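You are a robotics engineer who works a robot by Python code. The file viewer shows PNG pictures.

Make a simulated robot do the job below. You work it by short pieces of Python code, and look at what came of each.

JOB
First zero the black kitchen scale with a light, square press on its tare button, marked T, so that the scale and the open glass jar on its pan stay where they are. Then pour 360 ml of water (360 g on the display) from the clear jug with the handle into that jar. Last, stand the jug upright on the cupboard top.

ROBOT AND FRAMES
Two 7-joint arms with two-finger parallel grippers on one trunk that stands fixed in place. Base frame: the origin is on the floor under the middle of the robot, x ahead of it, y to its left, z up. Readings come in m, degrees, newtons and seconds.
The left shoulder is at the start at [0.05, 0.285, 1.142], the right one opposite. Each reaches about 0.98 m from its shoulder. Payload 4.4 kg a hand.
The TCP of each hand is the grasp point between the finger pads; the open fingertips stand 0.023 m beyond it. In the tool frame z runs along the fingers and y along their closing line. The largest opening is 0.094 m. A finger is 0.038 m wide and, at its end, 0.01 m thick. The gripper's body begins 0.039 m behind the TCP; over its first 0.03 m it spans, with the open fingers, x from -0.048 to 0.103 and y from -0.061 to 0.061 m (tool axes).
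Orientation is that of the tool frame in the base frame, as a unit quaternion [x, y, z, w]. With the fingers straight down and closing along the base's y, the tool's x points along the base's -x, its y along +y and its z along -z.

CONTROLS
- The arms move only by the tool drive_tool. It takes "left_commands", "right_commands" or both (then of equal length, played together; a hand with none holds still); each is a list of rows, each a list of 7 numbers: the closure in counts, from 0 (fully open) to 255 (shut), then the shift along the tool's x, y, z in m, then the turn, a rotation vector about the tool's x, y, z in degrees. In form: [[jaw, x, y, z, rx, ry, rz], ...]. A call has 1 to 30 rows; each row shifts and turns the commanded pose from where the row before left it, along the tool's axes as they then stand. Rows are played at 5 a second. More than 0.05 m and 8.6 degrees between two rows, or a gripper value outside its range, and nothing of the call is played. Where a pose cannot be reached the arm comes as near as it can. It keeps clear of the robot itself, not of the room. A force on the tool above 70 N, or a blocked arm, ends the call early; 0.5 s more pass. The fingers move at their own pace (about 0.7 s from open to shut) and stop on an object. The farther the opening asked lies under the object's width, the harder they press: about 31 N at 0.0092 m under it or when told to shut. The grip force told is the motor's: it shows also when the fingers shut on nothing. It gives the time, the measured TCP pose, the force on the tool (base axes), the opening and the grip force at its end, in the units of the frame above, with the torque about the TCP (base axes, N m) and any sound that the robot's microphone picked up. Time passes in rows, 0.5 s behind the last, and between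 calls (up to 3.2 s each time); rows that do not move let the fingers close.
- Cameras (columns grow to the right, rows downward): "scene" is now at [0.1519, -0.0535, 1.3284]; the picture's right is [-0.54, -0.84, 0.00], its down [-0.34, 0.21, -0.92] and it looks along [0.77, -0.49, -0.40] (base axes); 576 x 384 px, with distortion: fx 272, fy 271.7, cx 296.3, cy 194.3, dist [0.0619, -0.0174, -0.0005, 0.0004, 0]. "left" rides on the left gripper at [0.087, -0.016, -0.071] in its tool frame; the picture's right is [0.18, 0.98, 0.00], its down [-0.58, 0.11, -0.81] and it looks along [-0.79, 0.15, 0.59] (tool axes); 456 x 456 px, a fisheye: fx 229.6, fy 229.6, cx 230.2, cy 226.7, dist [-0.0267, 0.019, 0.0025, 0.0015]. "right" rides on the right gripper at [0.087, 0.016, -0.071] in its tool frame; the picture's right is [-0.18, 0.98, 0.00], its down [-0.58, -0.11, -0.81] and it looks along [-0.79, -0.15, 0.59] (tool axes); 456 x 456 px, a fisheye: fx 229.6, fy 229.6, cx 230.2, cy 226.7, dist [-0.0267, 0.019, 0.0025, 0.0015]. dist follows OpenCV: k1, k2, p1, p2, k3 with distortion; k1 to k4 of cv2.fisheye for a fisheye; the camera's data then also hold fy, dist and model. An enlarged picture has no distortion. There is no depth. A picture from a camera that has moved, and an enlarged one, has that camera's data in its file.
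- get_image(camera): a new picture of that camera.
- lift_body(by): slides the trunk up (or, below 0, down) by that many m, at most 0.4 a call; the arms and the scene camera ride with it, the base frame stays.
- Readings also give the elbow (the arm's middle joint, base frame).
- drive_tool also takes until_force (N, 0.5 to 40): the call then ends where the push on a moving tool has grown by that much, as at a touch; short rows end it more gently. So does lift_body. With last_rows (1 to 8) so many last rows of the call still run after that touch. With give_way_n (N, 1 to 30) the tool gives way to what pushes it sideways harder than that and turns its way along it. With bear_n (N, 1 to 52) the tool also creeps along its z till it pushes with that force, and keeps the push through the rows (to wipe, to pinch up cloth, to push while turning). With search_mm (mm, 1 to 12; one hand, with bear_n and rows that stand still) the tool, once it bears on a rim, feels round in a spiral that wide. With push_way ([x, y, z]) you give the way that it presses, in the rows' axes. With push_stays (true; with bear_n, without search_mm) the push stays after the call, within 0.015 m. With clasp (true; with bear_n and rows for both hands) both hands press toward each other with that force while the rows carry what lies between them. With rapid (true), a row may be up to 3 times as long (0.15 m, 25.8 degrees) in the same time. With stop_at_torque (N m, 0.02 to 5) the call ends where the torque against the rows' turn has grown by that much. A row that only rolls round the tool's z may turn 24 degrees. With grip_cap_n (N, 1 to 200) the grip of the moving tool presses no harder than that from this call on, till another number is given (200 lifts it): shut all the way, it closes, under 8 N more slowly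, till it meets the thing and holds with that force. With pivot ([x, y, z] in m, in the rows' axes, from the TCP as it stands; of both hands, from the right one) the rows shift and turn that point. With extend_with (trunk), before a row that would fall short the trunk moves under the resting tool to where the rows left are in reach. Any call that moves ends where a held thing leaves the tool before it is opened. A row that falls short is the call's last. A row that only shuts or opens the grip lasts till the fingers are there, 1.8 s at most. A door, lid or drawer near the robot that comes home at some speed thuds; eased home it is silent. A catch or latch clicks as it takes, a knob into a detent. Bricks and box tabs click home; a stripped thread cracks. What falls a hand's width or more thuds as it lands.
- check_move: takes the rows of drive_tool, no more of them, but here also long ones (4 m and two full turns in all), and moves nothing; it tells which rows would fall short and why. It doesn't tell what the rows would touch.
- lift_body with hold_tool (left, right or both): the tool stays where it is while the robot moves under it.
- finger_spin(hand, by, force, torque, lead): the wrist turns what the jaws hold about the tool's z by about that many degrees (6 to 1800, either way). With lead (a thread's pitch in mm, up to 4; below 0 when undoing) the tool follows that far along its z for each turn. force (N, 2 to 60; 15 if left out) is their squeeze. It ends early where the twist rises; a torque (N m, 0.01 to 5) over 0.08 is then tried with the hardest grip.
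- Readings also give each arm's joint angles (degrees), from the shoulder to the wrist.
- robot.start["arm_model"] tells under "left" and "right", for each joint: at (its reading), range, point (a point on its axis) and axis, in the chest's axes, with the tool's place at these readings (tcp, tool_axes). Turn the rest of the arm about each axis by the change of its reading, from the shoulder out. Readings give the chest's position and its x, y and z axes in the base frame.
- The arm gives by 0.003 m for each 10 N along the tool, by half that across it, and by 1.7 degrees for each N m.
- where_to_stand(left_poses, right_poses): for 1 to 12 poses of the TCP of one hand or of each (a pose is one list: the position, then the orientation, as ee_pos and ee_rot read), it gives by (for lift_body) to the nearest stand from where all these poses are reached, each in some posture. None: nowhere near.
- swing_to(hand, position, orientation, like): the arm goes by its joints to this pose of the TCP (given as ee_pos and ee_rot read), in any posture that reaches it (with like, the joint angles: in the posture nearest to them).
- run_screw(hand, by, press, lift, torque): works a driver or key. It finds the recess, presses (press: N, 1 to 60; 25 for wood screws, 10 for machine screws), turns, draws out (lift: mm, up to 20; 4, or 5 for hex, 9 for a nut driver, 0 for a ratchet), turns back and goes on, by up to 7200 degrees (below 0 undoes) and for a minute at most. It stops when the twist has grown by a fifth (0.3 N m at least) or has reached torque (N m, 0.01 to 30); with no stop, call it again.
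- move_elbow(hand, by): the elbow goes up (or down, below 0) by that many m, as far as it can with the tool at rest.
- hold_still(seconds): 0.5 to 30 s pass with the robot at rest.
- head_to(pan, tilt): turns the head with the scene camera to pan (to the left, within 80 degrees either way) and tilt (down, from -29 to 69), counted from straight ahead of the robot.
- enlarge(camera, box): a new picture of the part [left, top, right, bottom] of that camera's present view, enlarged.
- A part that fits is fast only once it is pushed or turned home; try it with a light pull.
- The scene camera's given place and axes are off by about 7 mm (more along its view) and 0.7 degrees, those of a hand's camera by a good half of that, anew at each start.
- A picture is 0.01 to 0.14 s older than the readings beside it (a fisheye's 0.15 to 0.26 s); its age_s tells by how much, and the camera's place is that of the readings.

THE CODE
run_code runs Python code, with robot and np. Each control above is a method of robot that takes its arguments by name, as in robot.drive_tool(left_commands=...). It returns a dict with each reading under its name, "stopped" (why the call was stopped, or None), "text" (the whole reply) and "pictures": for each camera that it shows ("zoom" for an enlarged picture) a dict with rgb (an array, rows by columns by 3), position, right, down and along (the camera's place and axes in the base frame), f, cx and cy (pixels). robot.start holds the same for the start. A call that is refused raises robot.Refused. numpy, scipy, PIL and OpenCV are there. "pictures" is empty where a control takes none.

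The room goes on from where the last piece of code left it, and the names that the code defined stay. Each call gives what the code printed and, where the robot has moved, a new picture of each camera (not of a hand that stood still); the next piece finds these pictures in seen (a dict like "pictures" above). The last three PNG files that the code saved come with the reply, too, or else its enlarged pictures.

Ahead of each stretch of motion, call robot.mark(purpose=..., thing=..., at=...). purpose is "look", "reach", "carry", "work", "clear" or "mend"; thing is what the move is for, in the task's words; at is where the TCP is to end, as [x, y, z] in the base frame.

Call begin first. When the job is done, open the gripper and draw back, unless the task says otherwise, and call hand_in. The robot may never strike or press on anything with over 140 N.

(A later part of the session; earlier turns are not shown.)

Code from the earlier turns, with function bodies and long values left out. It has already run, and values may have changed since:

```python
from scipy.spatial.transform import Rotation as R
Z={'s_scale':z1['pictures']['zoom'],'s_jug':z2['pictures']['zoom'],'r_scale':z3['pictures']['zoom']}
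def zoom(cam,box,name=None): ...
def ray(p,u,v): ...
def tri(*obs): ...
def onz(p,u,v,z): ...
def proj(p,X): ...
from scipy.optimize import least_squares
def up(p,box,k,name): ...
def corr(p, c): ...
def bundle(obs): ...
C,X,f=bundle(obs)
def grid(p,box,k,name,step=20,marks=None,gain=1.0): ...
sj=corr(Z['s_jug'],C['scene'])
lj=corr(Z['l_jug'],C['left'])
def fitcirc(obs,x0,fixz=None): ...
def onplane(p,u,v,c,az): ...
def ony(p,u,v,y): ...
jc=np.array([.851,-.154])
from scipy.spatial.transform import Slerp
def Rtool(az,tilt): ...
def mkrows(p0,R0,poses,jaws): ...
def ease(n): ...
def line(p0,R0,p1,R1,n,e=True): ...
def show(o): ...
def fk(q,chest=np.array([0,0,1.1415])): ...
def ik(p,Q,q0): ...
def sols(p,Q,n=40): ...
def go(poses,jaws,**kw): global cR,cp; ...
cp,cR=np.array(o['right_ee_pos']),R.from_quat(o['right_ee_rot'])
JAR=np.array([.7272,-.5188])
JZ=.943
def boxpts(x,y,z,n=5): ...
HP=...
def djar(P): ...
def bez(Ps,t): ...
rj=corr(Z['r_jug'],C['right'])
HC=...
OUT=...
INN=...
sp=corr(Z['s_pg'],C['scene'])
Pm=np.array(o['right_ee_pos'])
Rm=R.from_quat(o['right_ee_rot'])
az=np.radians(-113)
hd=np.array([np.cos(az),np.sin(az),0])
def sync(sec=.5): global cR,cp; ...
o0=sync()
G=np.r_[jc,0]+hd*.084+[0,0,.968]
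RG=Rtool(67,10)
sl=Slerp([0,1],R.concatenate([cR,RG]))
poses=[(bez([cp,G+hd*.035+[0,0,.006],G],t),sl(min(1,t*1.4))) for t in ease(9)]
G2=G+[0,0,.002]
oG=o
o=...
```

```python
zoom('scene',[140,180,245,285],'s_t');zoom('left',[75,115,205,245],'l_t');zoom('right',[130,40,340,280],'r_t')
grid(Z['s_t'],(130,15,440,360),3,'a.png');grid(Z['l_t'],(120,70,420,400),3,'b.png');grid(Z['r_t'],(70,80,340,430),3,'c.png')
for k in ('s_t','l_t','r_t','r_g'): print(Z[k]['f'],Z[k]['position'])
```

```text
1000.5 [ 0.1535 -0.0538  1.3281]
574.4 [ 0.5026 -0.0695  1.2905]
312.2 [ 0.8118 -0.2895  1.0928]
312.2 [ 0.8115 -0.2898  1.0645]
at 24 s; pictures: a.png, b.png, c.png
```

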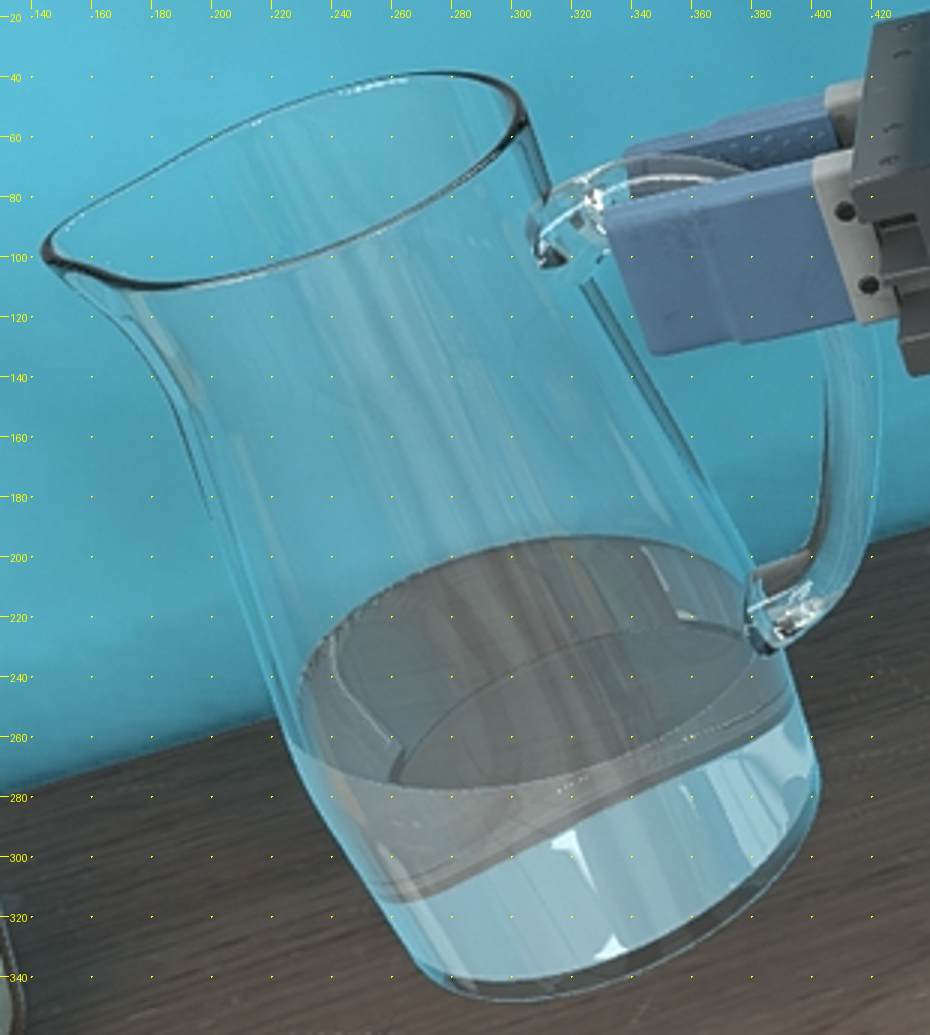

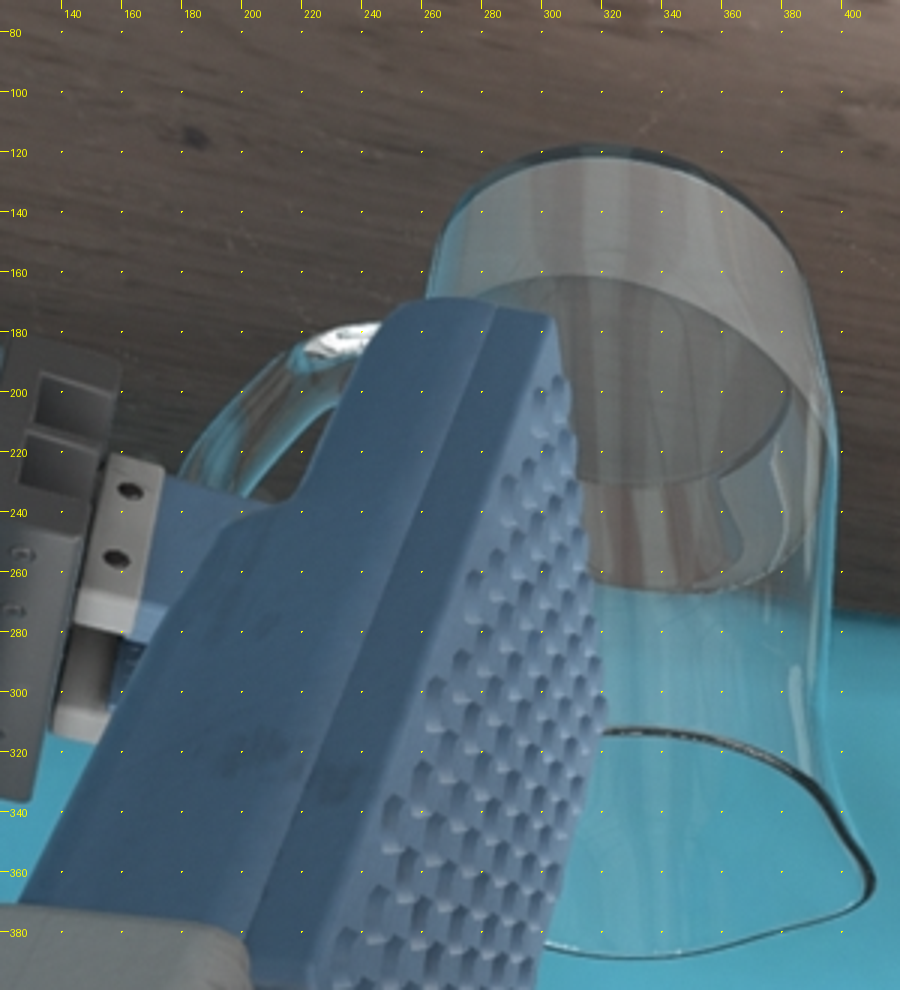

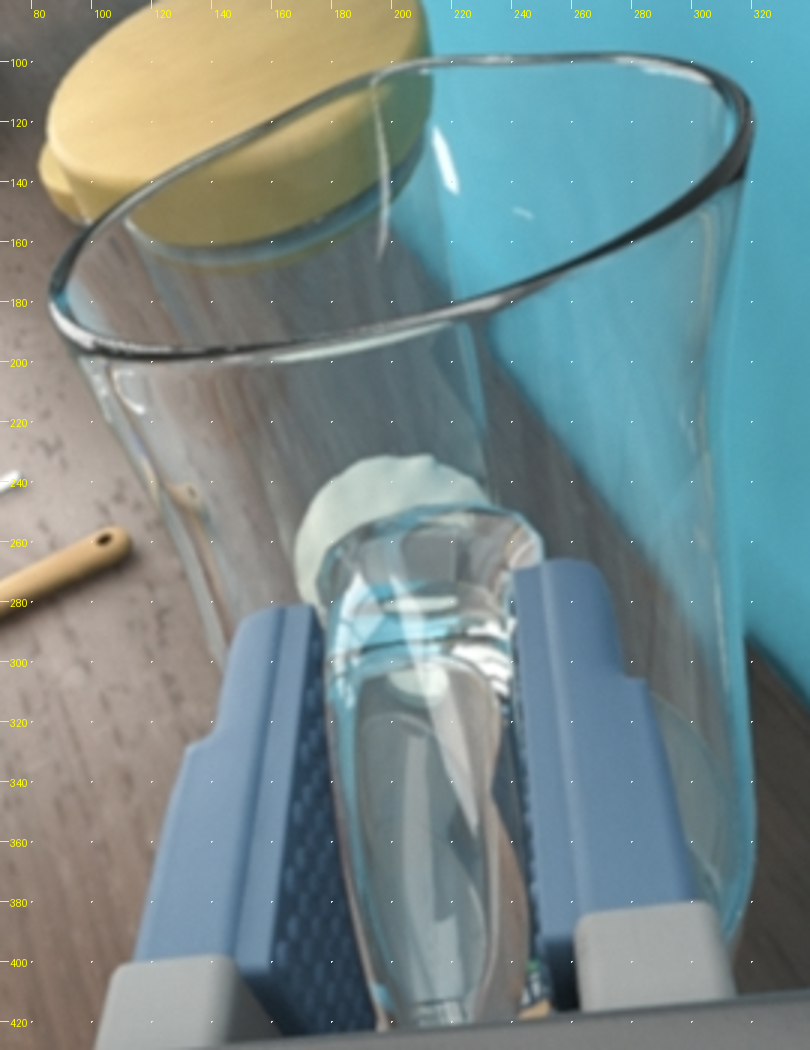

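```python
TZ=.797
ph=np.linspace(-np.pi,np.pi,721)
def rimpts(Hh=.2132,bump=.0125,w=.42):
    r_=.0495+bump*np.exp(-(ph/w)**2);return np.c_[r_*np.cos(ph),r_*np.sin(ph),ph*0+Hh]
def basepts(r_=.0555): return np.c_[r_*np.cos(ph),r_*np.sin(ph),ph*0+.001]
def Rjug(yaw,tilt,roll=0): return R.from_euler('ZYX',[yaw,tilt,roll],degrees=True)  # x = spout way
def dcurve(uv,q):
    a=uv[:-1];b=uv[1:];d=b-a;t=np.clip(((q-a)*d).sum(1)/np.maximum((d*d).sum(1),1e-12),0,1)
    e=q-(a+d*t[:,None]);i=np.argmin((e*e).sum(1));return np.linalg.norm(e[i])*np.sign(d[i,0]*e[i,1]-d[i,1]*e[i,0])
def fitjug(obs,x0,prior=(1,1,1,1e3,1e3,1e3)):
    x0=np.array(x0,float)
    def res(v):
        Q=Rjug(*v[3:6]);out=[]
        for p,kind,P in obs:
            uv=proj(p,Q.apply(rimpts() if kind=='rim' else basepts())+v[:3])
            out+=[dcurve(uv,np.array(q_,float)) for q_ in P]
        return np.r_[out,(v-x0)/np.array(prior)]
    so=least_squares(res,x0,x_scale=[.01]*3+[3]*3);return so.x,np.round(so.fun[:-6],1)
cz=lambda k:corr(Z[k],C[{'s':'scene','l':'left','r':'right'}[k[0]]])
obs0=[(sj,'rim',[(225,95),(265,91),(300,78),(321,58),(310,42),(280,34),(245,35),(155,71),(180,88),(185,52)]),(lj,'rim',[(271,315),(300,324),(325,339),(250,409),(280,414),(360,395),(348,366),(335,408)]),(rj,'rim',[(109,180),(122,208),(170,219),(230,207),(280,175),(300,135),(285,108),(122,150),(215,88),(175,107),(250,95)]),(sj,'base',[(232,339),(270,345),(310,337),(350,311)]),(lj,'base',[(270,126),(305,116),(345,128)])]
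J0,f=fitjug(obs0,[.851,-.154,.797,67,0,0]);print(J0,f)
obs1=[(cz('s_t'),'rim',[(145,99),(180,110),(230,101),(280,78),(303,52),(285,39),(240,44),(190,68)]),(cz('s_t'),'base',[(276,342),(300,348),(340,341),(375,321),(399,291)]),
(cz('l_t'),'rim',[(325,313),(360,316),(390,331),(410,362),(380,380),(335,389),(302,385)]),(cz('l_t'),'base',[(275,135),(300,120),(325,117),(355,127),(378,149)]),
(cz('r_t'),'rim',[(88,180),(120,197),(180,192),(240,177),(300,147),(318,120),(300,103),(260,99),(205,101),(160,120),(115,146)])]
J1,f=fitjug(obs1,[.84,-.19,.81,67,12,0]);print(J1,f)
Q1=Rjug(*J1[3:]);bp=Q1.apply(basepts())+J1[:3];print('lowest',bp[np.argmin(bp[:,2])])
Q0=Rjug(*J0[3:]);print('front edge before',Q0.apply([.0555,0,.001])+J0[:3])
for J,oo in ((J0,oG),(J1,o)):
    Q=Rjug(*J[3:]);print('TCP in jug',Q.inv().apply(np.array(oo['right_ee_pos'])-J[:3]),'tool z in jug',(Q.inv()*R.from_quat(oo['right_ee_rot'])).apply([0,0,1]))
```

```text
[ 0.8552 -0.1547  0.7971 70.5864 -0.3505 -1.1707] [-1.4 -1.1 -2.  -2.1 -2.  -0.5  0.2  1.1  0.7  1.4  0.   0.2  0.3 -1.1
 -1.7 -2.  -0.  -2.4  1.5 -0.  -1.   1.4  2.1 -0.  -2.2  2.3  1.  -1.2
 -1.4 -0.4 -2.2 -2.3 -2.1  0.9 -0.2 -2.2]
[ 0.8445 -0.1884  0.8077 69.7773 11.9987 -1.0918] [-0.4 -0.  -1.7 -1.4 -1.1 -0.1  0.8 -1.8 -1.5 -1.4 -0.1  0.  -0.3 -0.6
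  0.4  0.9 -1.  -0.9 -1.  -2.  -3.2 -2.2 -0.6 -1.  -1.7  2.8 -1.  -1.8
  0.7  2.7 -0.2 -3.2 -2.   0.7  0.3  1.5]
lowest [ 0.8587 -0.1358  0.7971]
front edge before [ 0.8736 -0.1024  0.7985]
TCP in jug [-0.0841  0.006   0.1727] tool z in jug [ 0.9814 -0.0599 -0.1822]
TCP in jug [-0.0877  0.0067  0.1732] tool z in jug [ 0.9984 -0.0531  0.018 ]
at 24 s; pictures: none, as the robot has not moved
```

```python
E=Q1.apply([.0555,0,.001])+J1[:3]
PV=Q1.apply([-.069,.005,.185])+J1[:3]
Pm=np.array(o['right_ee_pos']);Rm=R.from_quat(o['right_ee_rot'])
pv_t=Rm.inv().apply(PV-Pm);print(pv_t,E)
ax=np.array([-np.sin(np.radians(67)),np.cos(np.radians(67)),0])
poses=[]
for t in ease(10):
    pv=E+R.from_rotvec(-ax*np.radians(12.3*t)).apply(PV-E)
    dR=R.from_rotvec(ax*np.radians(4*t))
    p=pv-(dR*Rm).apply(pv_t)
    poses.append((p+(cp-Pm)*(1-t),dR*cR))
q=np.array(o['right_joint angles'])
for p,Q in poses[::3]:
    q,e=ik(p,Q,q);P=fk(q)[2];fa=np.linspace(P[3],P[5],40)
    print(p,round(djar(Q.apply(HP)+p),3),round(djar(fa)-.052,3),np.round(q))
```

```text
[0.0115 0.0004 0.019 ] [ 0.8634 -0.1373  0.7971]
[ 0.8177 -0.2325  0.9945] 0.056 0.051 [ 68.  36. -64.  63. -38.  46. -77.]
[ 0.812  -0.2457  0.9887] 0.049 0.044 [ 67.  37. -65.  64. -38.  47. -77.]
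[ 0.8048 -0.2626  0.9794] 0.043 0.034 [ 67.  39. -65.  64. -39.  47. -76.]
[ 0.8013 -0.2707  0.9741] 0.041 0.029 [ 67.  40. -65.  65. -39.  48. -76.]
at 24 s; pictures: none, as the robot has not moved
```

```python
robot.mark(purpose='mend',thing='clear jug with the handle',at=list(poses[-1][0]))
poses=[(p-[0,0,.0015*t],Q) for (p,Q),t in zip(poses,ease(10))]
o=go(poses+[poses[-1]]*3,255);show(o)
zoom('scene',[140,150,380,310],'s_l')
```

```text
None {'time_s': 27.1, 'right_ee_pos': [0.8013, -0.2738, 0.9749], 'right_ee_rot': [0.655, 0.43, 0.518, -0.342], 'right_ft_force': [0.2, -2.7, -0.5], 'right_mean force': [-0.09, -3.41, -1.01], 'right_moment': [0.12, -0.01, -0.15], 'right_grip_width': 0.022, 'right_gripper_force': 30.8, 'right_joint angles': [66.4, 40.3, -65.1, 65.0, -38.4, 47.5, -76.8], 'right_elbow': [0.3601, -0.5425, 1.0146], "right joints allow a turn about the tool's z of": [290.0, -100.0], 'chest position': [-0.0004, -0.0003, 1.142]}
at 27 s; pictures: scene, right, 047_zoom.png
```

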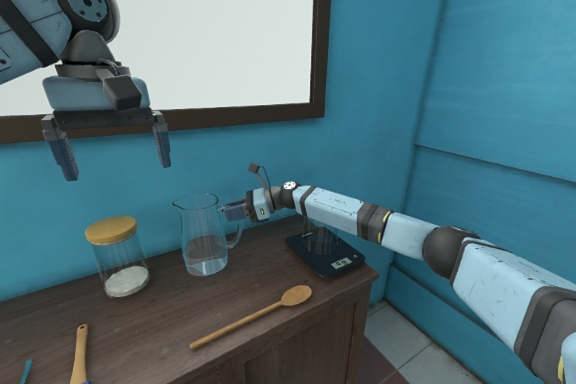

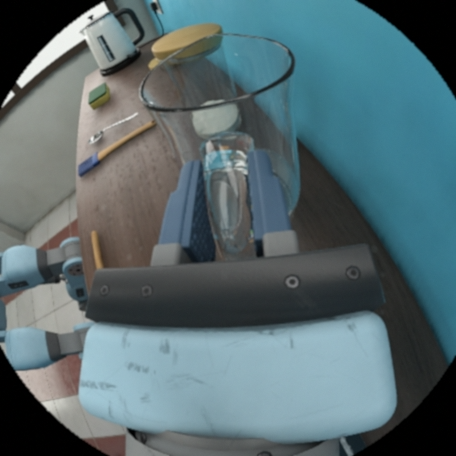

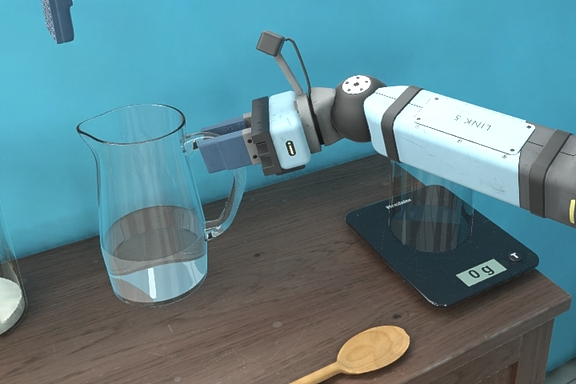

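```python
from scipy.interpolate import CubicSpline
# jug frame: x to the spout, y left, z up from the base
cl=np.array([(0.049,0.181),(0.061,0.1865),(0.0715,0.1875),(0.087,0.180),(0.098,0.1645),(0.104,0.138),(0.101,0.120),(0.090,0.091),(0.076,0.069),(0.060,0.064)])
sd=np.r_[0,np.cumsum(np.linalg.norm(np.diff(cl,axis=0),axis=1))];CL=CubicSpline(sd,cl)(np.linspace(0,sd[-1],80))
CT=.007+.004*np.exp(-(np.linspace(0,sd[-1],80)/.011)**2)
bz=[0,.055,.078,.118,.168,.19,.214];br=[.0555,.060,.059,.0544,.049,.0485,.05]
def Rhook(al):
    a=np.radians(al);z=np.array([0,-1.,0]);x=np.array([-np.cos(a),0,-np.sin(a)])
    return R.from_matrix(np.stack([x,np.cross(z,x),z],1))
print(Rhook(30).as_matrix())
def handpts(w):
    L=[]
    for sg in(1,-1):
        L+=[boxpts((-.019,.019),(sg*w/2,sg*(w/2+.01)),(0,.023),7),boxpts((-.019,.019),(sg*w/2,sg*(w/2+.0145)),(-.039,.003),7)]
    L+=[boxpts((-.022,.031),(-.06,.06),(-.095,-.039),9),boxpts((-.048,.042),(-.035,.035),(-.21,-.056),7),boxpts((.06,.11),(-.005,.04),(-.1,-.05))]
    return np.vstack(L)
def djug(P):  # P in the jug frame
    rr_=np.hypot(P[:,0],P[:,1])-np.interp(P[:,2],bz,br);dz=P[:,2]-.215
    db=np.where((rr_>0)&(dz>0),np.hypot(rr_,dz),np.maximum(rr_,dz)).min()
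    d2=np.hypot(-P[:,0,None]-CL[:,0],P[:,2,None]-CL[:,1]);dl=np.maximum(np.abs(P[:,1,None])-.004,0)
    return db,(np.hypot(d2,dl)-CT).min()
for al in (30,40,45,50):
  for w in (.04,.046):
    hp=Rhook(al).apply(handpts(w))
    best=max((min(djug(hp+[-r_,.006,z_])),r_,z_) for r_ in np.arange(.08,.1,.001) for z_ in np.arange(.16,.182,.002))
    print(al,w,np.round(best,4))
for r_,z_ in((.0815,.1785),(.0825,.178),(.083,.179)): print(djug(Rhook(30).apply(handpts(.022))+[-r_,.006,z_]))
```

```text
[[-0.866  0.5    0.   ]
 [ 0.     0.    -1.   ]
 [-0.5   -0.866  0.   ]]
30 0.04 [0.0028 0.087  0.174 ]
30 0.046 [0.0028 0.089  0.172 ]
40 0.04 [0.004 0.091 0.17 ]
40 0.046 [0.0041 0.093  0.172 ]
45 0.04 [0.0047 0.093  0.166 ]
45 0.046 [0.0048 0.095  0.17  ]
50 0.04 [0.0054 0.094  0.172 ]
50 0.046 [0.0055 0.096  0.172 ]
(np.float64(0.0031564621278484944), np.float64(-0.002337429965325523))
(np.float64(0.003725142508784772), np.float64(-0.0013072988188330206))
(np.float64(0.004132841356938109), np.float64(-0.0016628420271362137))
at 27 s; pictures: none, as the robot has not moved
```

```python
JB=np.r_[jc,TZ]+hd*.039;QB=Rjug(67,0)
def toolpose(Jp,JQ,tp,al): return Jp+JQ.apply(tp),JQ*Rhook(al)
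PRE,RPRE=toolpose(JB,QB,[-.093,.055,.171],42);print(JB,PRE)
Pm=np.array(o['right_ee_pos']);Rm=R.from_quat(o['right_ee_rot'])
n=27;sl=Slerp([0,1],R.concatenate([cR,RPRE]));poses=[(cp,cR)]*3
for i,t in enumerate(ease(n)):
    k=np.clip((i+1-1)/(n-1),0,1);k=.6*(3*k**2-2*k**3)+.4*k
    t=.7*t+.3*(i+1)/n
    poses.append((bez([cp,cp+hd*.06+[-.01,0,.075],PRE+QB.apply([-.07,.05,.04]),PRE],t),sl(k)))
jaws=[170,150]+[135]*28
q=np.array(o['right_joint angles']);hp=handpts(.044)
for p,Q in poses[2:]:
    q,e=ik(p,Q,q);P=fk(q)[2];fa=np.linspace(P[3],P[5],40);W=Q.apply(hp)+p
    print(p,round(djar(W),3),round(djar(fa)-.052,3),np.round(djug(QB.inv().apply(W-JB)),3),np.round(q))
rows=mkrows(cp,cR,poses,jaws);A=np.array(rows)
print(np.linalg.norm(A[:,1:4],axis=1).max(),np.linalg.norm(A[:,4:],axis=1).max())
print(robot.check_move(right_commands=rows)['text'])
TP=np.array([-.0822,.006,.178]);LIP=np.array([.062,0,.2132])
def bylip(lip,yaw,tilt):
    Q=Rjug(yaw,tilt);return toolpose(np.array(lip)-Q.apply(LIP),Q,TP,30)
for yaw in (67,50):
    hh=Rjug(yaw,0).apply([1,0,0]);J3=np.r_[JAR,JZ]
    sq=[(PRE,RPRE),toolpose(JB,QB,TP,30),toolpose(JB+[0,0,.19],QB,TP,30),bylip(J3-hh*.06+[0,0,.23],yaw,15),bylip(J3-hh*.04+[0,0,.06],yaw,50),bylip(J3-hh*.02+[0,0,.03],yaw,70),bylip(J3-hh*.02+[0,0,.03],yaw,90)]
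    q2=q;pp,QQ=PRE,RPRE
    for p1,Q1_ in sq:
        for a,b in line(pp,QQ,p1,Q1_,6,False): q2,e=ik(a,b,q2)
        pp,QQ=np.array(p1),Q1_;print(pp,np.round(q2),round(e,2),fk(q2)[2][3],fk(q2)[2][5])
    print(robot.check_move(right_commands=mkrows(cp,cR,sq,255))['text'])
```

```text
[ 0.8358 -0.1899  0.797 ] [ 0.7488 -0.254   0.968 ]
[ 0.8013 -0.2707  0.9726] 0.03 0.028 [0.016 0.01 ] [ 67.  40. -65.  65. -39.  48. -77.]
[ 0.7999 -0.273   0.9756] 0.032 0.029 [0.018 0.01 ] [ 67.  40. -65.  65. -39.  48. -76.]
[ 0.7978 -0.2759  0.9797] 0.028 0.027 [0.022 0.009] [ 66.  41. -64.  66. -38.  47. -75.]
[ 0.795  -0.2794  0.9844] 0.023 0.024 [0.026 0.007] [ 64.  41. -62.  67. -36.  46. -74.]
[ 0.7915 -0.2832  0.9895] 0.017 0.021 [0.03  0.005] [ 63.  42. -61.  69. -34.  44. -73.]
[ 0.7873 -0.287   0.9946] 0.01 0.018 [0.036 0.002] [ 61.  43. -58.  71. -32.  42. -72.]
[ 0.7824 -0.2907  0.9996] 0.002 0.014 [ 0.043 -0.001] [ 58.  44. -56.  73. -29.  39. -71.]
[ 0.7768 -0.2941  1.0042] 0.003 0.012 [0.048 0.003] [ 56.  44. -53.  75. -26.  36. -70.]
[ 0.7706 -0.297   1.0081] 0.013 0.012 [0.052 0.008] [ 52.  44. -50.  78. -23.  33. -69.]
[ 0.7641 -0.2992  1.0112] 0.023 0.016 [0.056 0.012] [ 49.  44. -46.  80. -19.  29. -68.]
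[ 0.7573 -0.3008  1.0134] 0.034 0.025 [0.059 0.016] [ 45.  43. -41.  83. -16.  25. -68.]
[ 0.7505 -0.3016  1.0147] 0.041 0.037 [0.062 0.019] [ 40.  42. -37.  86. -14.  20. -68.]
[ 0.7439 -0.3015  1.0149] 0.053 0.053 [0.065 0.023] [ 36.  39. -32.  89. -11.  16. -68.]
[ 0.7378 -0.3006  1.0141] 0.06 0.072 [0.067 0.027] [ 32.  36. -26.  91. -10.  11. -68.]
[ 0.7324 -0.299   1.0125] 0.049 0.091 [0.068 0.03 ] [ 28.  31. -21.  94.  -9.   7. -67.]
[ 0.7279 -0.2967  1.01  ] 0.044 0.111 [0.068 0.033] [ 26.  26. -17.  96.  -9.   3. -67.]
[ 0.7244 -0.2937  1.0069] 0.051 0.13 [0.067 0.035] [ 23.  20. -13.  98. -10.  -1. -67.]
[ 0.7222 -0.2902  1.0032] 0.06 0.148 [0.065 0.036] [ 22.  14.  -9.  99. -11.  -5. -67.]
[ 0.7212 -0.2862  0.9991] 0.071 0.166 [0.062 0.036] [ 21.   7.  -5. 100. -13.  -8. -66.]
[ 0.7216 -0.2821  0.9948] 0.084 0.181 [0.059 0.034] [ 20.   0.  -1. 100. -15. -11. -66.]
[ 0.7231 -0.2777  0.9905] 0.095 0.195 [0.054 0.032] [ 20.  -6.   2. 100. -18. -13. -65.]
[ 0.7258 -0.2734  0.9861] 0.106 0.207 [0.049 0.03 ] [ 21. -12.   6. 100. -20. -15. -64.]
[ 0.7293 -0.2691  0.982 ] 0.117 0.218 [0.043 0.027] [ 22. -18.   9.  99. -24. -16. -63.]
[ 0.7334 -0.2652  0.9782] 0.127 0.226 [0.037 0.026] [ 24. -23.  13.  98. -28. -17. -60.]
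[ 0.7378 -0.2616  0.9749] 0.137 0.233 [0.03  0.025] [ 24. -23.  11.  97. -39. -20. -46.]
[ 0.742  -0.2584  0.972 ] 0.146 0.239 [0.025 0.024] [ 25. -23.  11.  97. -45. -23. -37.]
[ 0.7458 -0.2559  0.9697] 0.153 0.243 [0.02  0.023] [ 26. -23.  10.  96. -49. -26. -31.]
[ 0.7488 -0.254   0.968 ] 0.159 0.246 [0.016 0.023] [ 27. -23.  10.  95. -51. -29. -27.]
0.007966770608564959 7.796213751057151
every row is in reach
[ 0.7488 -0.254   0.968 ] [ 26. -22.   8.  95. -52. -30. -26.] 0.0 [ 0.2411 -0.1313  0.8   ] [ 0.5997 -0.1906  0.968 ]
[ 0.7981 -0.2632  0.975 ] [ 33. -16.   6.  86. -54. -32. -29.] 0.0 [ 0.2846 -0.1723  0.8113] [ 0.649  -0.1998  0.975 ]
[ 0.7981 -0.2632  1.165 ] [ 48. -14.   3.  91. -42. -51. -43.] 0.0 [ 0.3659 -0.1866  0.8821] [ 0.649  -0.1998  1.165 ]
[ 0.6402 -0.7083  1.1763] [ 34.  35.  24.  98.  21. -52. -76.] 0.0 [ 0.2566 -0.5326  0.8718] [ 0.4912 -0.6449  1.1763]
[ 0.6593 -0.6634  1.0908] [ 22.  42.  12. 100.  11. -41. -86.] 0.0 [ 0.1841 -0.5676  0.8606] [ 0.5102 -0.6     1.0908]
[ 0.6817 -0.6107  1.0965] [ 26.  46.   0. 101.   2. -45. -91.] 0.0 [ 0.1929 -0.5886  0.8882] [ 0.5326 -0.5473  1.0964]
[ 0.7001 -0.5673  1.1172] [ 33.  51. -13. 102.  -2. -51. -99.] 0.0 [ 0.2131 -0.6097  0.93  ] [ 0.551  -0.5039  1.1172]
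every row is in reach
[ 0.7488 -0.254   0.968 ] [ 26. -22.   8.  95. -52. -30. -26.] 0.0 [ 0.2411 -0.1313  0.8   ] [ 0.5997 -0.1906  0.968 ]
[ 0.7981 -0.2632  0.975 ] [ 33. -16.   6.  86. -54. -32. -29.] 0.0 [ 0.2846 -0.1723  0.8113] [ 0.649  -0.1998  0.975 ]
[ 0.7981 -0.2632  1.165 ] [ 48. -14.   3.  91. -42. -51. -43.] 0.0 [ 0.3659 -0.1866  0.8821] [ 0.649  -0.1998  1.165 ]
[ 0.5886 -0.6746  1.1763] [ 34.  24.  26. 110.  -6. -61. -69.] 0.0 [ 0.2794 -0.4635  0.8377] [ 0.4646 -0.5704  1.1763]
[ 0.62   -0.6372  1.0908] [ 22.  32.  14. 108. -15. -56. -78.] 0.0 [ 0.2011 -0.5109  0.8207] [ 0.4959 -0.5331  1.0908]
[ 0.6568 -0.5934  1.0965] [ 27.  37.   1. 106. -19. -61. -86.] 0.0 [ 0.2186 -0.5406  0.8534] [ 0.5327 -0.4892  1.0964]
[ 0.6871 -0.5572  1.1172] [ 35.  42. -12. 103. -20. -67. -99.] 0.0 [ 0.248  -0.5627  0.8956] [ 0.5631 -0.4531  1.1172]
every row is in reach
at 27 s; pictures: scene
```

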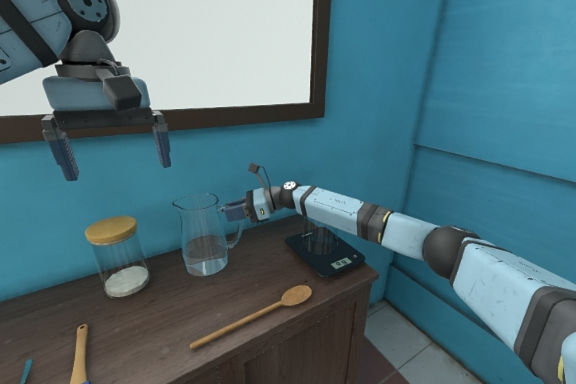

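```python
from scipy.interpolate import PchipInterpolator
def trap(n,a=3):
    v=np.minimum(np.minimum(np.arange(1,n+1)/(a+1),np.arange(n,0,-1)/(a+1)),1);return np.cumsum(v)/v.sum()
kn=[0,5,10,16,22,27]
wp=[cp,cp+hd*.015+[-.003,0,.055],[.772,-.295,1.045],[.732,-.288,1.022],[.728,-.265,.983],PRE]
cs=CubicSpline(kn,np.array(wp),bc_type='clamped')
ks=np.r_[np.zeros(5),trap(22)]
poses=[(cp,cR)]*3+[(cs(i+1),sl(min(1,ks[i]))) for i in range(27)]
q=np.array(o['right_joint angles'])
for p,Q in poses[2:]:
    q,e=ik(p,Q,q);P=fk(q)[2];fa=np.linspace(P[3],P[5],40);W=Q.apply(hp)+p
    print(p,round(djar(W),3),round(djar(fa)-.052,3),np.round(djug(QB.inv().apply(W-JB)),3),np.round(q))
rows=mkrows(cp,cR,poses,jaws);A=np.array(rows)
print(np.linalg.norm(A[:,1:4],axis=1).max(),np.linalg.norm(A[:,4:],axis=1).max())
print(robot.check_move(right_commands=rows)['text'])
print(robot.check_move(right_commands=mkrows(cp,cR,poses[7::2]+sq[1:],255))['text'])
```

```text
[ 0.8013 -0.2707  0.9726] 0.03 0.028 [0.016 0.01 ] [ 67.  40. -65.  65. -39.  48. -77.]
[ 0.8009 -0.2716  0.9765] 0.033 0.03 [0.017 0.01 ] [ 67.  40. -65.  65. -39.  48. -76.]
[ 0.7996 -0.2739  0.9866] 0.042 0.038 [0.019 0.011] [ 67.  41. -65.  66. -40.  48. -75.]
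[ 0.7977 -0.2772  1.0001] 0.055 0.049 [0.021 0.01 ] [ 68.  41. -65.  67. -40.  48. -74.]
[ 0.7953 -0.2809  1.0147] 0.068 0.061 [0.028 0.012] [ 69.  42. -65.  68. -40.  48. -72.]
[ 0.7925 -0.2845  1.0276] 0.079 0.072 [0.035 0.02 ] [ 70.  43. -65.  69. -41.  49. -71.]
[ 0.7894 -0.2877  1.0368] 0.082 0.077 [0.041 0.028] [ 70.  44. -64.  70. -40.  48. -69.]
[ 0.786  -0.2904  1.0425] 0.078 0.074 [0.045 0.033] [ 68.  45. -63.  71. -38.  46. -68.]
[ 0.7821 -0.2925  1.0453] 0.067 0.067 [0.047 0.036] [ 66.  45. -60.  73. -35.  43. -67.]
[ 0.7775 -0.2941  1.0459] 0.049 0.056 [0.049 0.037] [ 62.  46. -57.  76. -31.  39. -65.]
[ 0.772 -0.295  1.045] 0.03 0.046 [0.05  0.035] [ 58.  46. -53.  78. -27.  34. -64.]
[ 0.7656 -0.2953  1.0431] 0.036 0.04 [0.052 0.034] [ 53.  45. -49.  81. -23.  29. -64.]
[ 0.7586 -0.2951  1.0404] 0.048 0.041 [0.053 0.032] [ 48.  44. -44.  84. -19.  24. -64.]
[ 0.7513 -0.2942  1.0369] 0.057 0.049 [0.055 0.031] [ 43.  42. -38.  87. -17.  19. -64.]
[ 0.7442 -0.2927  1.0327] 0.064 0.062 [0.057 0.031] [ 38.  39. -33.  90. -14.  14. -64.]
[ 0.7376 -0.2907  1.0277] 0.077 0.08 [0.058 0.032] [ 33.  35. -27.  93. -13.  10. -64.]
[ 0.732 -0.288  1.022] 0.063 0.1 [0.059 0.033] [ 29.  30. -22.  95. -13.   5. -64.]
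[ 0.7276 -0.2847  1.0157] 0.056 0.121 [0.059 0.035] [ 26.  25. -17.  97. -13.   1. -64.]
[ 0.7247 -0.281   1.009 ] 0.063 0.142 [0.058 0.035] [ 23.  18. -13.  98. -14.  -3. -64.]
[ 0.7232 -0.2771  1.0021] 0.074 0.161 [0.056 0.033] [ 22.  11.  -8.  99. -15.  -6. -64.]
[ 0.7232 -0.273   0.9954] 0.087 0.18 [0.052 0.032] [ 21.   4.  -4.  99. -17.  -9. -63.]
[ 0.7248 -0.2689  0.9889] 0.099 0.196 [0.048 0.03 ] [ 20.  -4.  -0.  99. -20. -11. -63.]
[ 0.728 -0.265  0.983] 0.111 0.211 [0.042 0.027] [ 21. -12.   4.  99. -23. -13. -62.]
[ 0.7328 -0.2615  0.9779] 0.124 0.223 [0.035 0.026] [ 23. -19.   9.  98. -27. -15. -61.]
[ 0.7383 -0.2584  0.9737] 0.137 0.234 [0.028 0.025] [ 24. -23.  11.  97. -38. -19. -48.]
[ 0.7434 -0.2561  0.9706] 0.148 0.24 [0.022 0.024] [ 25. -23.  10.  96. -47. -24. -36.]
[ 0.7473 -0.2546  0.9687] 0.155 0.244 [0.018 0.023] [ 26. -23.  10.  95. -50. -27. -30.]
[ 0.7488 -0.254   0.968 ] 0.159 0.246 [0.016 0.023] [ 27. -23.  10.  95. -51. -29. -27.]
0.015197938011599535 8.217762131685733
every row is in reach
every row is in reach
at 27 s; pictures: scene
```

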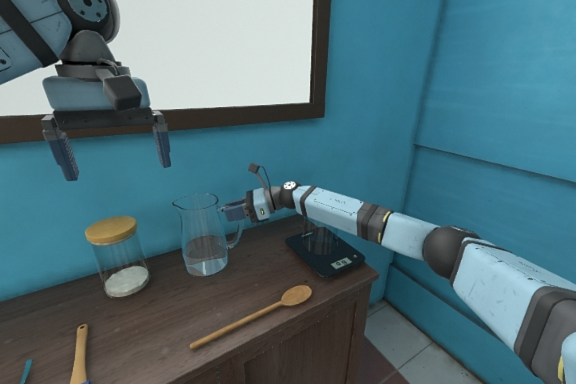

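```python
robot.mark(purpose='mend',thing='clear jug with the handle',at=list(toolpose(JB,QB,TP,30)[0]))
o=go(poses,jaws);print(o['text']);print(PRE,(R.from_quat(o['right_ee_rot']).inv()*RPRE).as_rotvec(degrees=True))
zoom('right',[120,60,330,270],'r_p');zoom('scene',[160,175,280,295],'s_p');zoom('left',[60,100,200,240],'l_p')
```

```text
time_s: 36.6
left_ee_pos: [0.5865, -0.0532, 1.2205]
left_ee_rot: [-0.002, 1.0, 0.0, 0.0]
left_ft_force: [0.2, 0.2, 0.4]
left_moment: [0.04, 0.02, 0.0]
left_grip_width: 0.094
left_gripper_force: 0.2
left_joint angles: [98.4, 2.9, -66.6, 74.1, 92.0, -115.2, 73.4]
left_elbow: [0.4624, 0.2896, 1.2147]
right_ee_pos: [0.7496, -0.2552, 0.9672]
right_ee_rot: [-0.153, 0.69, -0.411, 0.576]
right_ft_force: [0.5, 0.8, 0.3]
right_moment: [-0.03, 0.02, -0.01]
right_grip_width: 0.044
right_gripper_force: 0.1
right_joint angles: [25.9, -7.9, -5.2, 94.9, -51.5, -41.2, -10.3]
right_elbow: [0.2523, -0.2271, 0.7779]
right joints allow a turn about the tool's z of: [10.0, -260.0]
trunk travel left (down, up): [-0.221, 0.342]
chest position: [-0.0005, 0.0001, 1.1423]
chest axes: [[1.0, 0.0, 0.0], [0.0, 1.0, 0.0], [0.0, 0.0, 1.0]]
head pan, tilt: [-32.3, 23.5]
[ 0.7488 -0.254   0.968 ] [-0.0553  0.0403  0.0119]
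at 37 s; pictures: scene, right, 057_zoom.png, 058_zoom.png, 059_zoom.png
```

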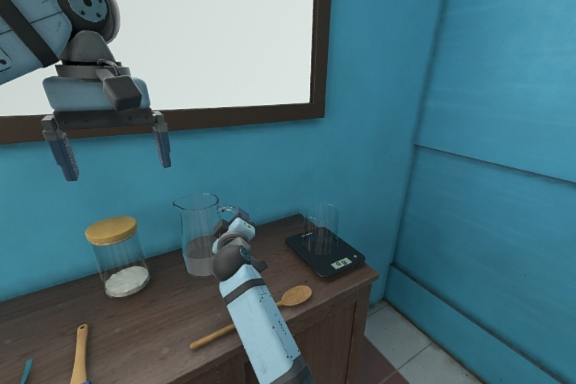

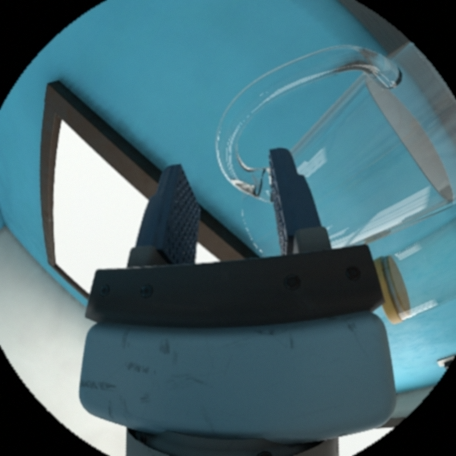

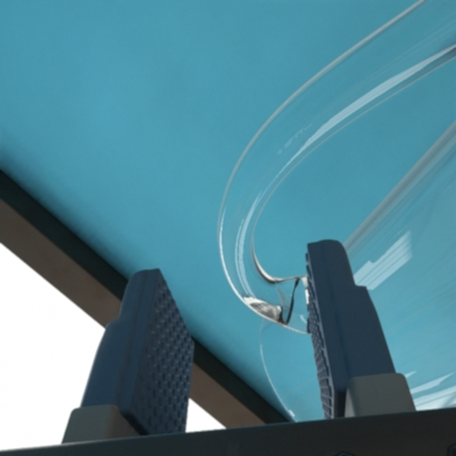

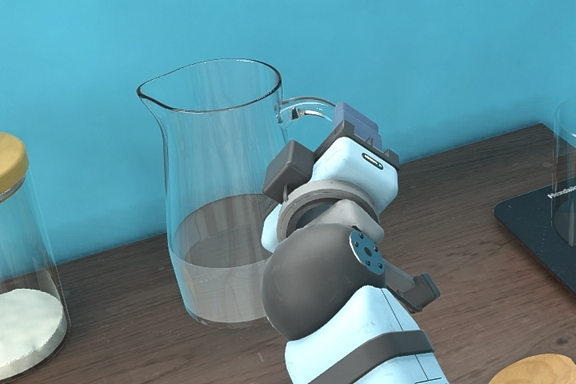

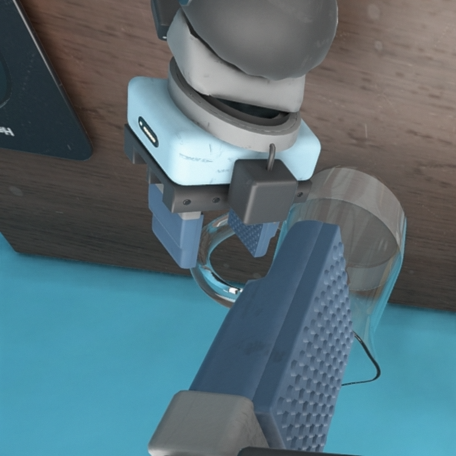

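```python
def jugmarks(Jp,JQ):
    d=np.gradient(CL,axis=0);d/=np.linalg.norm(d,axis=1)[:,None];nn=np.c_[-d[:,1],d[:,0]]
    L=[rimpts()[::12],basepts()[::20]]
    for sg in(1,-1):
        c=CL+sg*nn*CT[:,None];L.append(np.c_[-c[:,0],c[:,0]*0,c[:,1]][::2])
    return JQ.apply(np.vstack(L))+Jp
Pm=np.array(o['right_ee_pos']);Rm=R.from_quat(o['right_ee_rot'])
FT=Pm+Rm.apply([[x,y,.023] for x in(-.019,.019) for y in(-.022,.022,-.032,.032)])
zoom('right',[200,25,420,245],'r_p2')
M=np.vstack([jugmarks(JB,QB),FT])
grid(Z['s_p'],(125,40,400,335),3,'a.png',marks=proj(cz('s_p'),M))
grid(Z['l_p'],(140,155,420,400),3,'b.png',marks=proj(cz('l_p'),M))
grid(Z['r_p2'],(0,0,456,456),2,'c.png',marks=proj(cz('r_p2'),M))
```

```text
at 37 s; pictures: a.png, b.png, c.png
```

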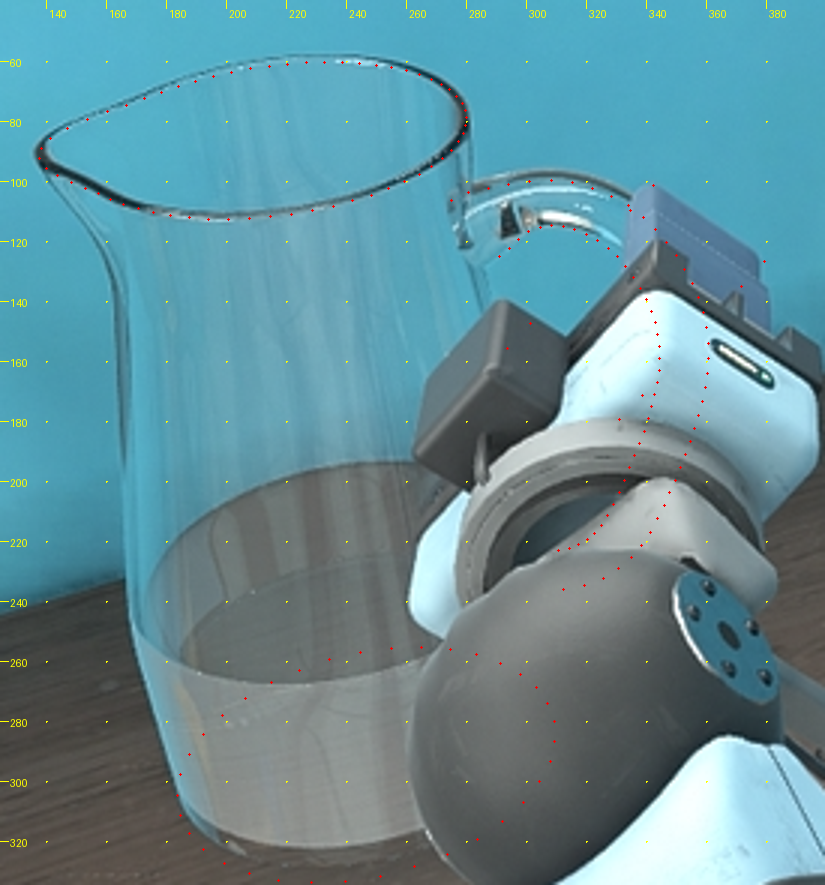

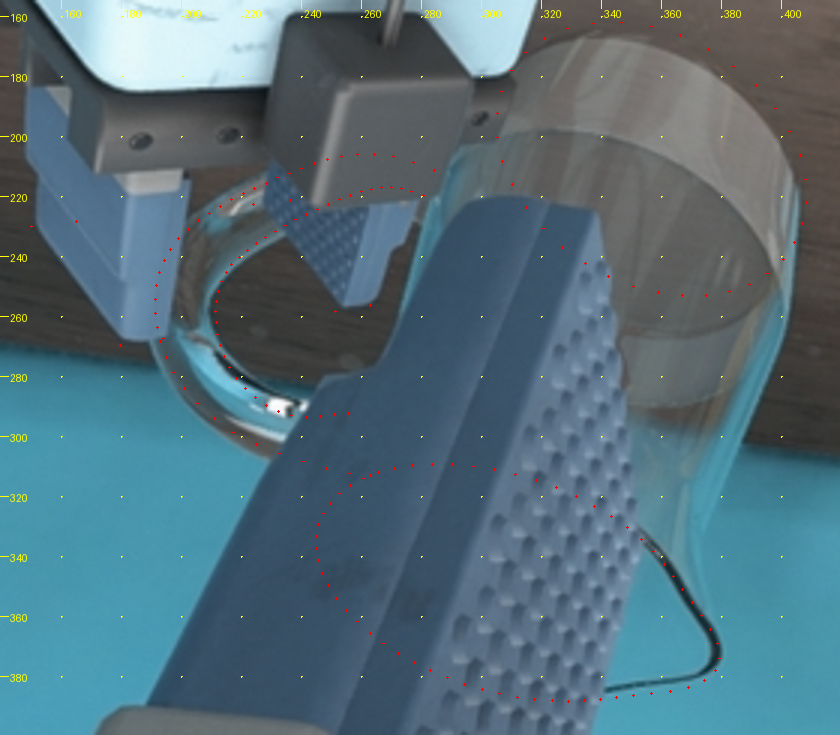

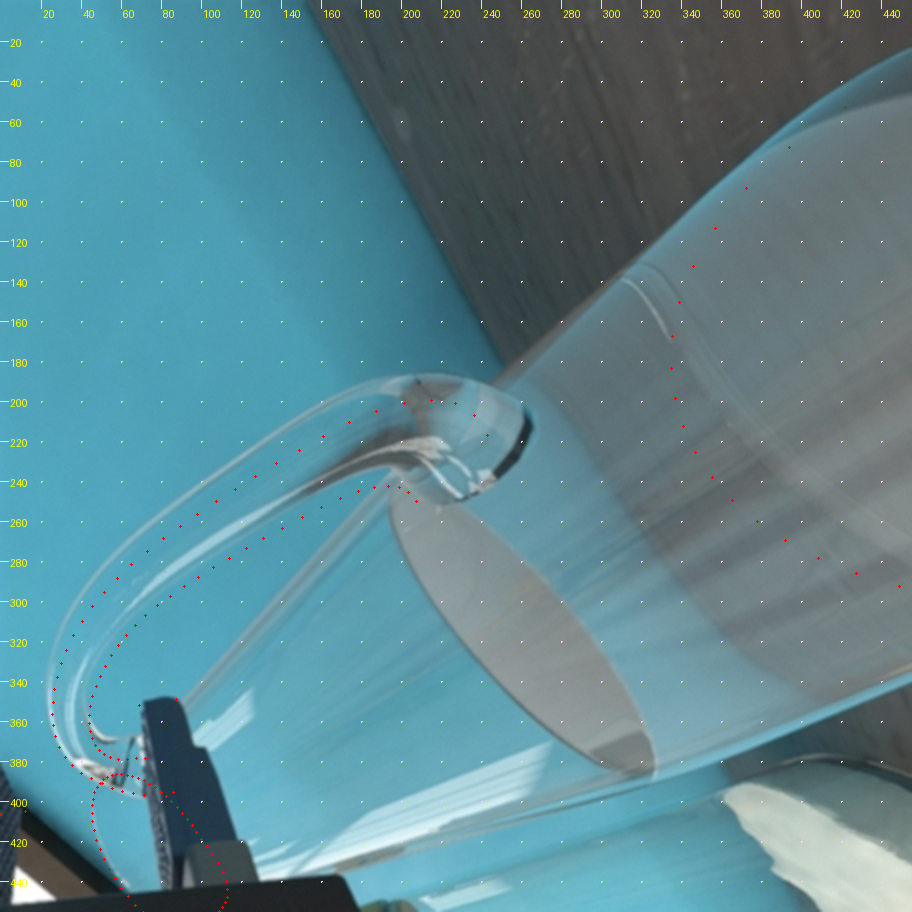

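```python
def tube_sil(CLx,Jp,JQ,cam,b0=.007,a0=.0108):
    c=JQ.inv().apply(np.array(cam['position'])-Jp)
    P=np.c_[-CLx[:,0],CLx[:,0]*0,CLx[:,1]];T=np.gradient(P,axis=0);T/=np.linalg.norm(T,axis=1)[:,None]
    Y=np.array([0,1.,0]);N=np.cross(Y,T);V=P-c;m=np.cross(T,V);m/=np.linalg.norm(m,axis=1)[:,None]
    m*=np.sign((m*N).sum(1))[:,None]
    b=CT-.007+b0;a=CT-.007+a0;mn=(m*N).sum(1);my=m[:,1];h=np.sqrt((b*mn)**2+(a*my)**2)
    off=N*(b*b*mn/h)[:,None]+Y*(a*a*my/h)[:,None]
    return [proj(cam,JQ.apply(P+sg*off)+Jp) for sg in(1,-1)]
def body_sil(Jp,JQ,cam):
    c=JQ.inv().apply(np.array(cam['position'])-Jp);zz=np.linspace(.01,.2,30);r_=np.interp(zz,bz,br);dr=np.gradient(r_,zz)
    D=np.hypot(c[0],c[1]);a0=np.arctan2(c[1],c[0]);da=np.arccos(np.clip((r_+dr*(c[2]-zz))/D,-1,1))
    return [proj(cam,JQ.apply(np.c_[r_*np.cos(a0+sg*da),r_*np.sin(a0+sg*da),zz])+Jp) for sg in(1,-1)]
OB={'s_p':{'rim':[(137,90),(170,108),(200,112),(240,106),(270,93),(280,76),(262,62),(230,58),(195,64),(160,77)],'out':[(295,98),(310,96),(325,100)],'in':[(312,115),(325,120)],'b0':[(283,123),(287,138)],'b1':[(163,150),(165,190),(167,230)],'off':(-1,-.5)},
'l_p':{'rim':[(354,333),(368,352),(379,372),(365,381),(342,384)],'out':[(227,212),(205,225),(190,270),(200,287),(225,305)],'in':[(230,233),(215,243),(209,258),(215,274),(232,285)],'b0':[(274,250),(280,222)],'b1':[(375,330),(390,290),(403,255)],'off':(2,-2)},
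'r_p2':{'rim':[(45,405),(50,428),(58,441)],'out':[(200,187),(170,197),(120,231),(80,258),(45,292),(26,325),(23,355),(32,377)],'in':[(190,233),(160,243),(120,266),(80,295),(52,325),(44,350)],'b0':[(100,341),(140,297),(180,252),(280,160)],'b1':[(150,436),(240,414),(320,390)],'off':(1,-1)}}
def res(v,det=False):
    Jp=JB+QB.apply(v[:3]);JQ=Rjug(67+v[3],0);out=[]
    c2=cl+v[5:].reshape(-1,2);CLx=CubicSpline(sd,c2)(np.linspace(0,sd[-1],80))
    for k,ob in OB.items():
        cam=cz(k);t=tube_sil(CLx,Jp,JQ,cam,.007+v[4]);b=body_sil(Jp,JQ,cam)
        cv={'rim':proj(cam,JQ.apply(rimpts()[::4])+Jp),'out':t[0],'in':t[1],'b0':b[0],'b1':b[1]}
        for kk in cv:
            r_=[dcurve(cv[kk],np.array(q_,float)-ob['off']) for q_ in ob[kk]]
            if det: print(k,kk,np.round(r_,1))
            out+=r_
    return np.r_[out,v[4:]/.0012]
so=least_squares(res,np.zeros(25),x_scale=[.003]*3+[2]+[.001]*21,loss='soft_l1');print(so.x[:5]);print((cl+so.x[5:].reshape(-1,2)));res(so.x,True);
```

```text
[-0.002  -0.0024 -0.0006  0.843   0.0001]
[[0.049  0.181 ]
 [0.061  0.1861]
 [0.0716 0.1871]
 [0.0871 0.18  ]
 [0.0992 0.165 ]
 [0.1044 0.1378]
 [0.1015 0.12  ]
 [0.0911 0.0905]
 [0.0777 0.0687]
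 [0.0598 0.0641]]
s_p rim [ 2.9  1.1  0.8 -0.3 -0.7 -1.6  0.   1.2  0.6 -0.2]
s_p out [ 0.1 -0.5  0.8]
s_p in [-0.4  0.5]
s_p b0 [-3.2 -2.7]
s_p b1 [-2.1 -1.9 -1.3]
l_p rim [ 1.1 -0.3  0.3 -1.1 -1.2]
l_p out [ 0.9  0.4 -0.3  0.2  1.1]
l_p in [-0.5 -1.2  0.2 -0.7  0.8]
l_p b0 [0.6 2.3]
l_p b1 [-0.2  1.7  1.4]
r_p2 rim [-0.5 -2.6 -2.6]
r_p2 out [-0.4 -0.1  1.9  0.1 -0.1 -1.2 -1.5 -0.9]
r_p2 in [ 0.5 -1.  -1.7 -0.2  0.5  1.3]
r_p2 b0 [-1.  -0.8  0.1  0.6]
r_p2 b1 [5.7 2.6 3. ]
at 37 s; pictures: none, as the robot has not moved
```

```python
JB=JB+QB.apply(so.x[:3]);YAW=67+so.x[3];QB=Rjug(YAW,0)
cl=cl+so.x[5:].reshape(-1,2);CL=CubicSpline(sd,cl)(np.linspace(0,sd[-1],80))
cp,cR=Pm,Rm
INS,RINS=toolpose(JB,QB,[-.0938,.006,.171],42)
robot.mark(purpose='reach',thing='clear jug with the handle',at=list(toolpose(JB,QB,TP,30)[0]))
sl=Slerp([0,1],R.concatenate([cR,RINS]));ly=QB.apply([0,1,0])
d0=(cp-INS)@ly;e0=cp-INS-d0*ly
poses=[(INS+ly*d0*(1-t)+e0*max(0,1-t*3.5),sl(min(1,t*3.5))) for t in trap(12,1)]
o=go(poses,135,until_force=2.5);show(o);print(o['text'][-300:])
Pm=np.array(o['right_ee_pos']);Rm=R.from_quat(o['right_ee_rot']);print(QB.inv().apply(Pm-JB),(Rm.inv()*RINS).as_rotvec(degrees=True))
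zoom('right',[120,90,330,300],'r_p');zoom('scene',[160,175,280,295],'s_p');zoom('left',[60,100,200,240],'l_p')
```

```text
None {'time_s': 39.4, 'right_ee_pos': [0.7959, -0.2772, 0.9688], 'right_ee_rot': [-0.157, 0.689, -0.41, 0.577], 'right_ft_force': [-0.7, 0.1, 0.2], 'right_moment': [-0.01, 0.02, -0.01], 'right_grip_width': 0.044, 'right_gripper_force': 0.0, 'right_joint angles': [31.5, -5.8, -3.1, 86.4, -50.3, -37.8, -8.4], 'right_elbow': [0.284, -0.24, 0.7944], "right joints allow a turn about the tool's z of": [30.0, -260.0], 'chest position': [-0.0005, 0.0001, 1.1423]}
50.3, -37.8, -8.4]
right_elbow: [0.284, -0.24, 0.7944]
right joints allow a turn about the tool's z of: [30.0, -260.0]
trunk travel left (down, up): [-0.221, 0.342]
chest position: [-0.0005, 0.0001, 1.1423]
chest axes: [[1.0, 0.0, 0.0], [0.0, 1.0, 0.0], [0.0, 0.0, 1.0]]
head pan, tilt: [-32.3, 23.5]
[-0.0939  0.0064  0.1724] [-0.3398 -0.2366  0.2335]
at 39 s; pictures: scene, right, 063_zoom.png, 064_zoom.png, 065_zoom.png
```

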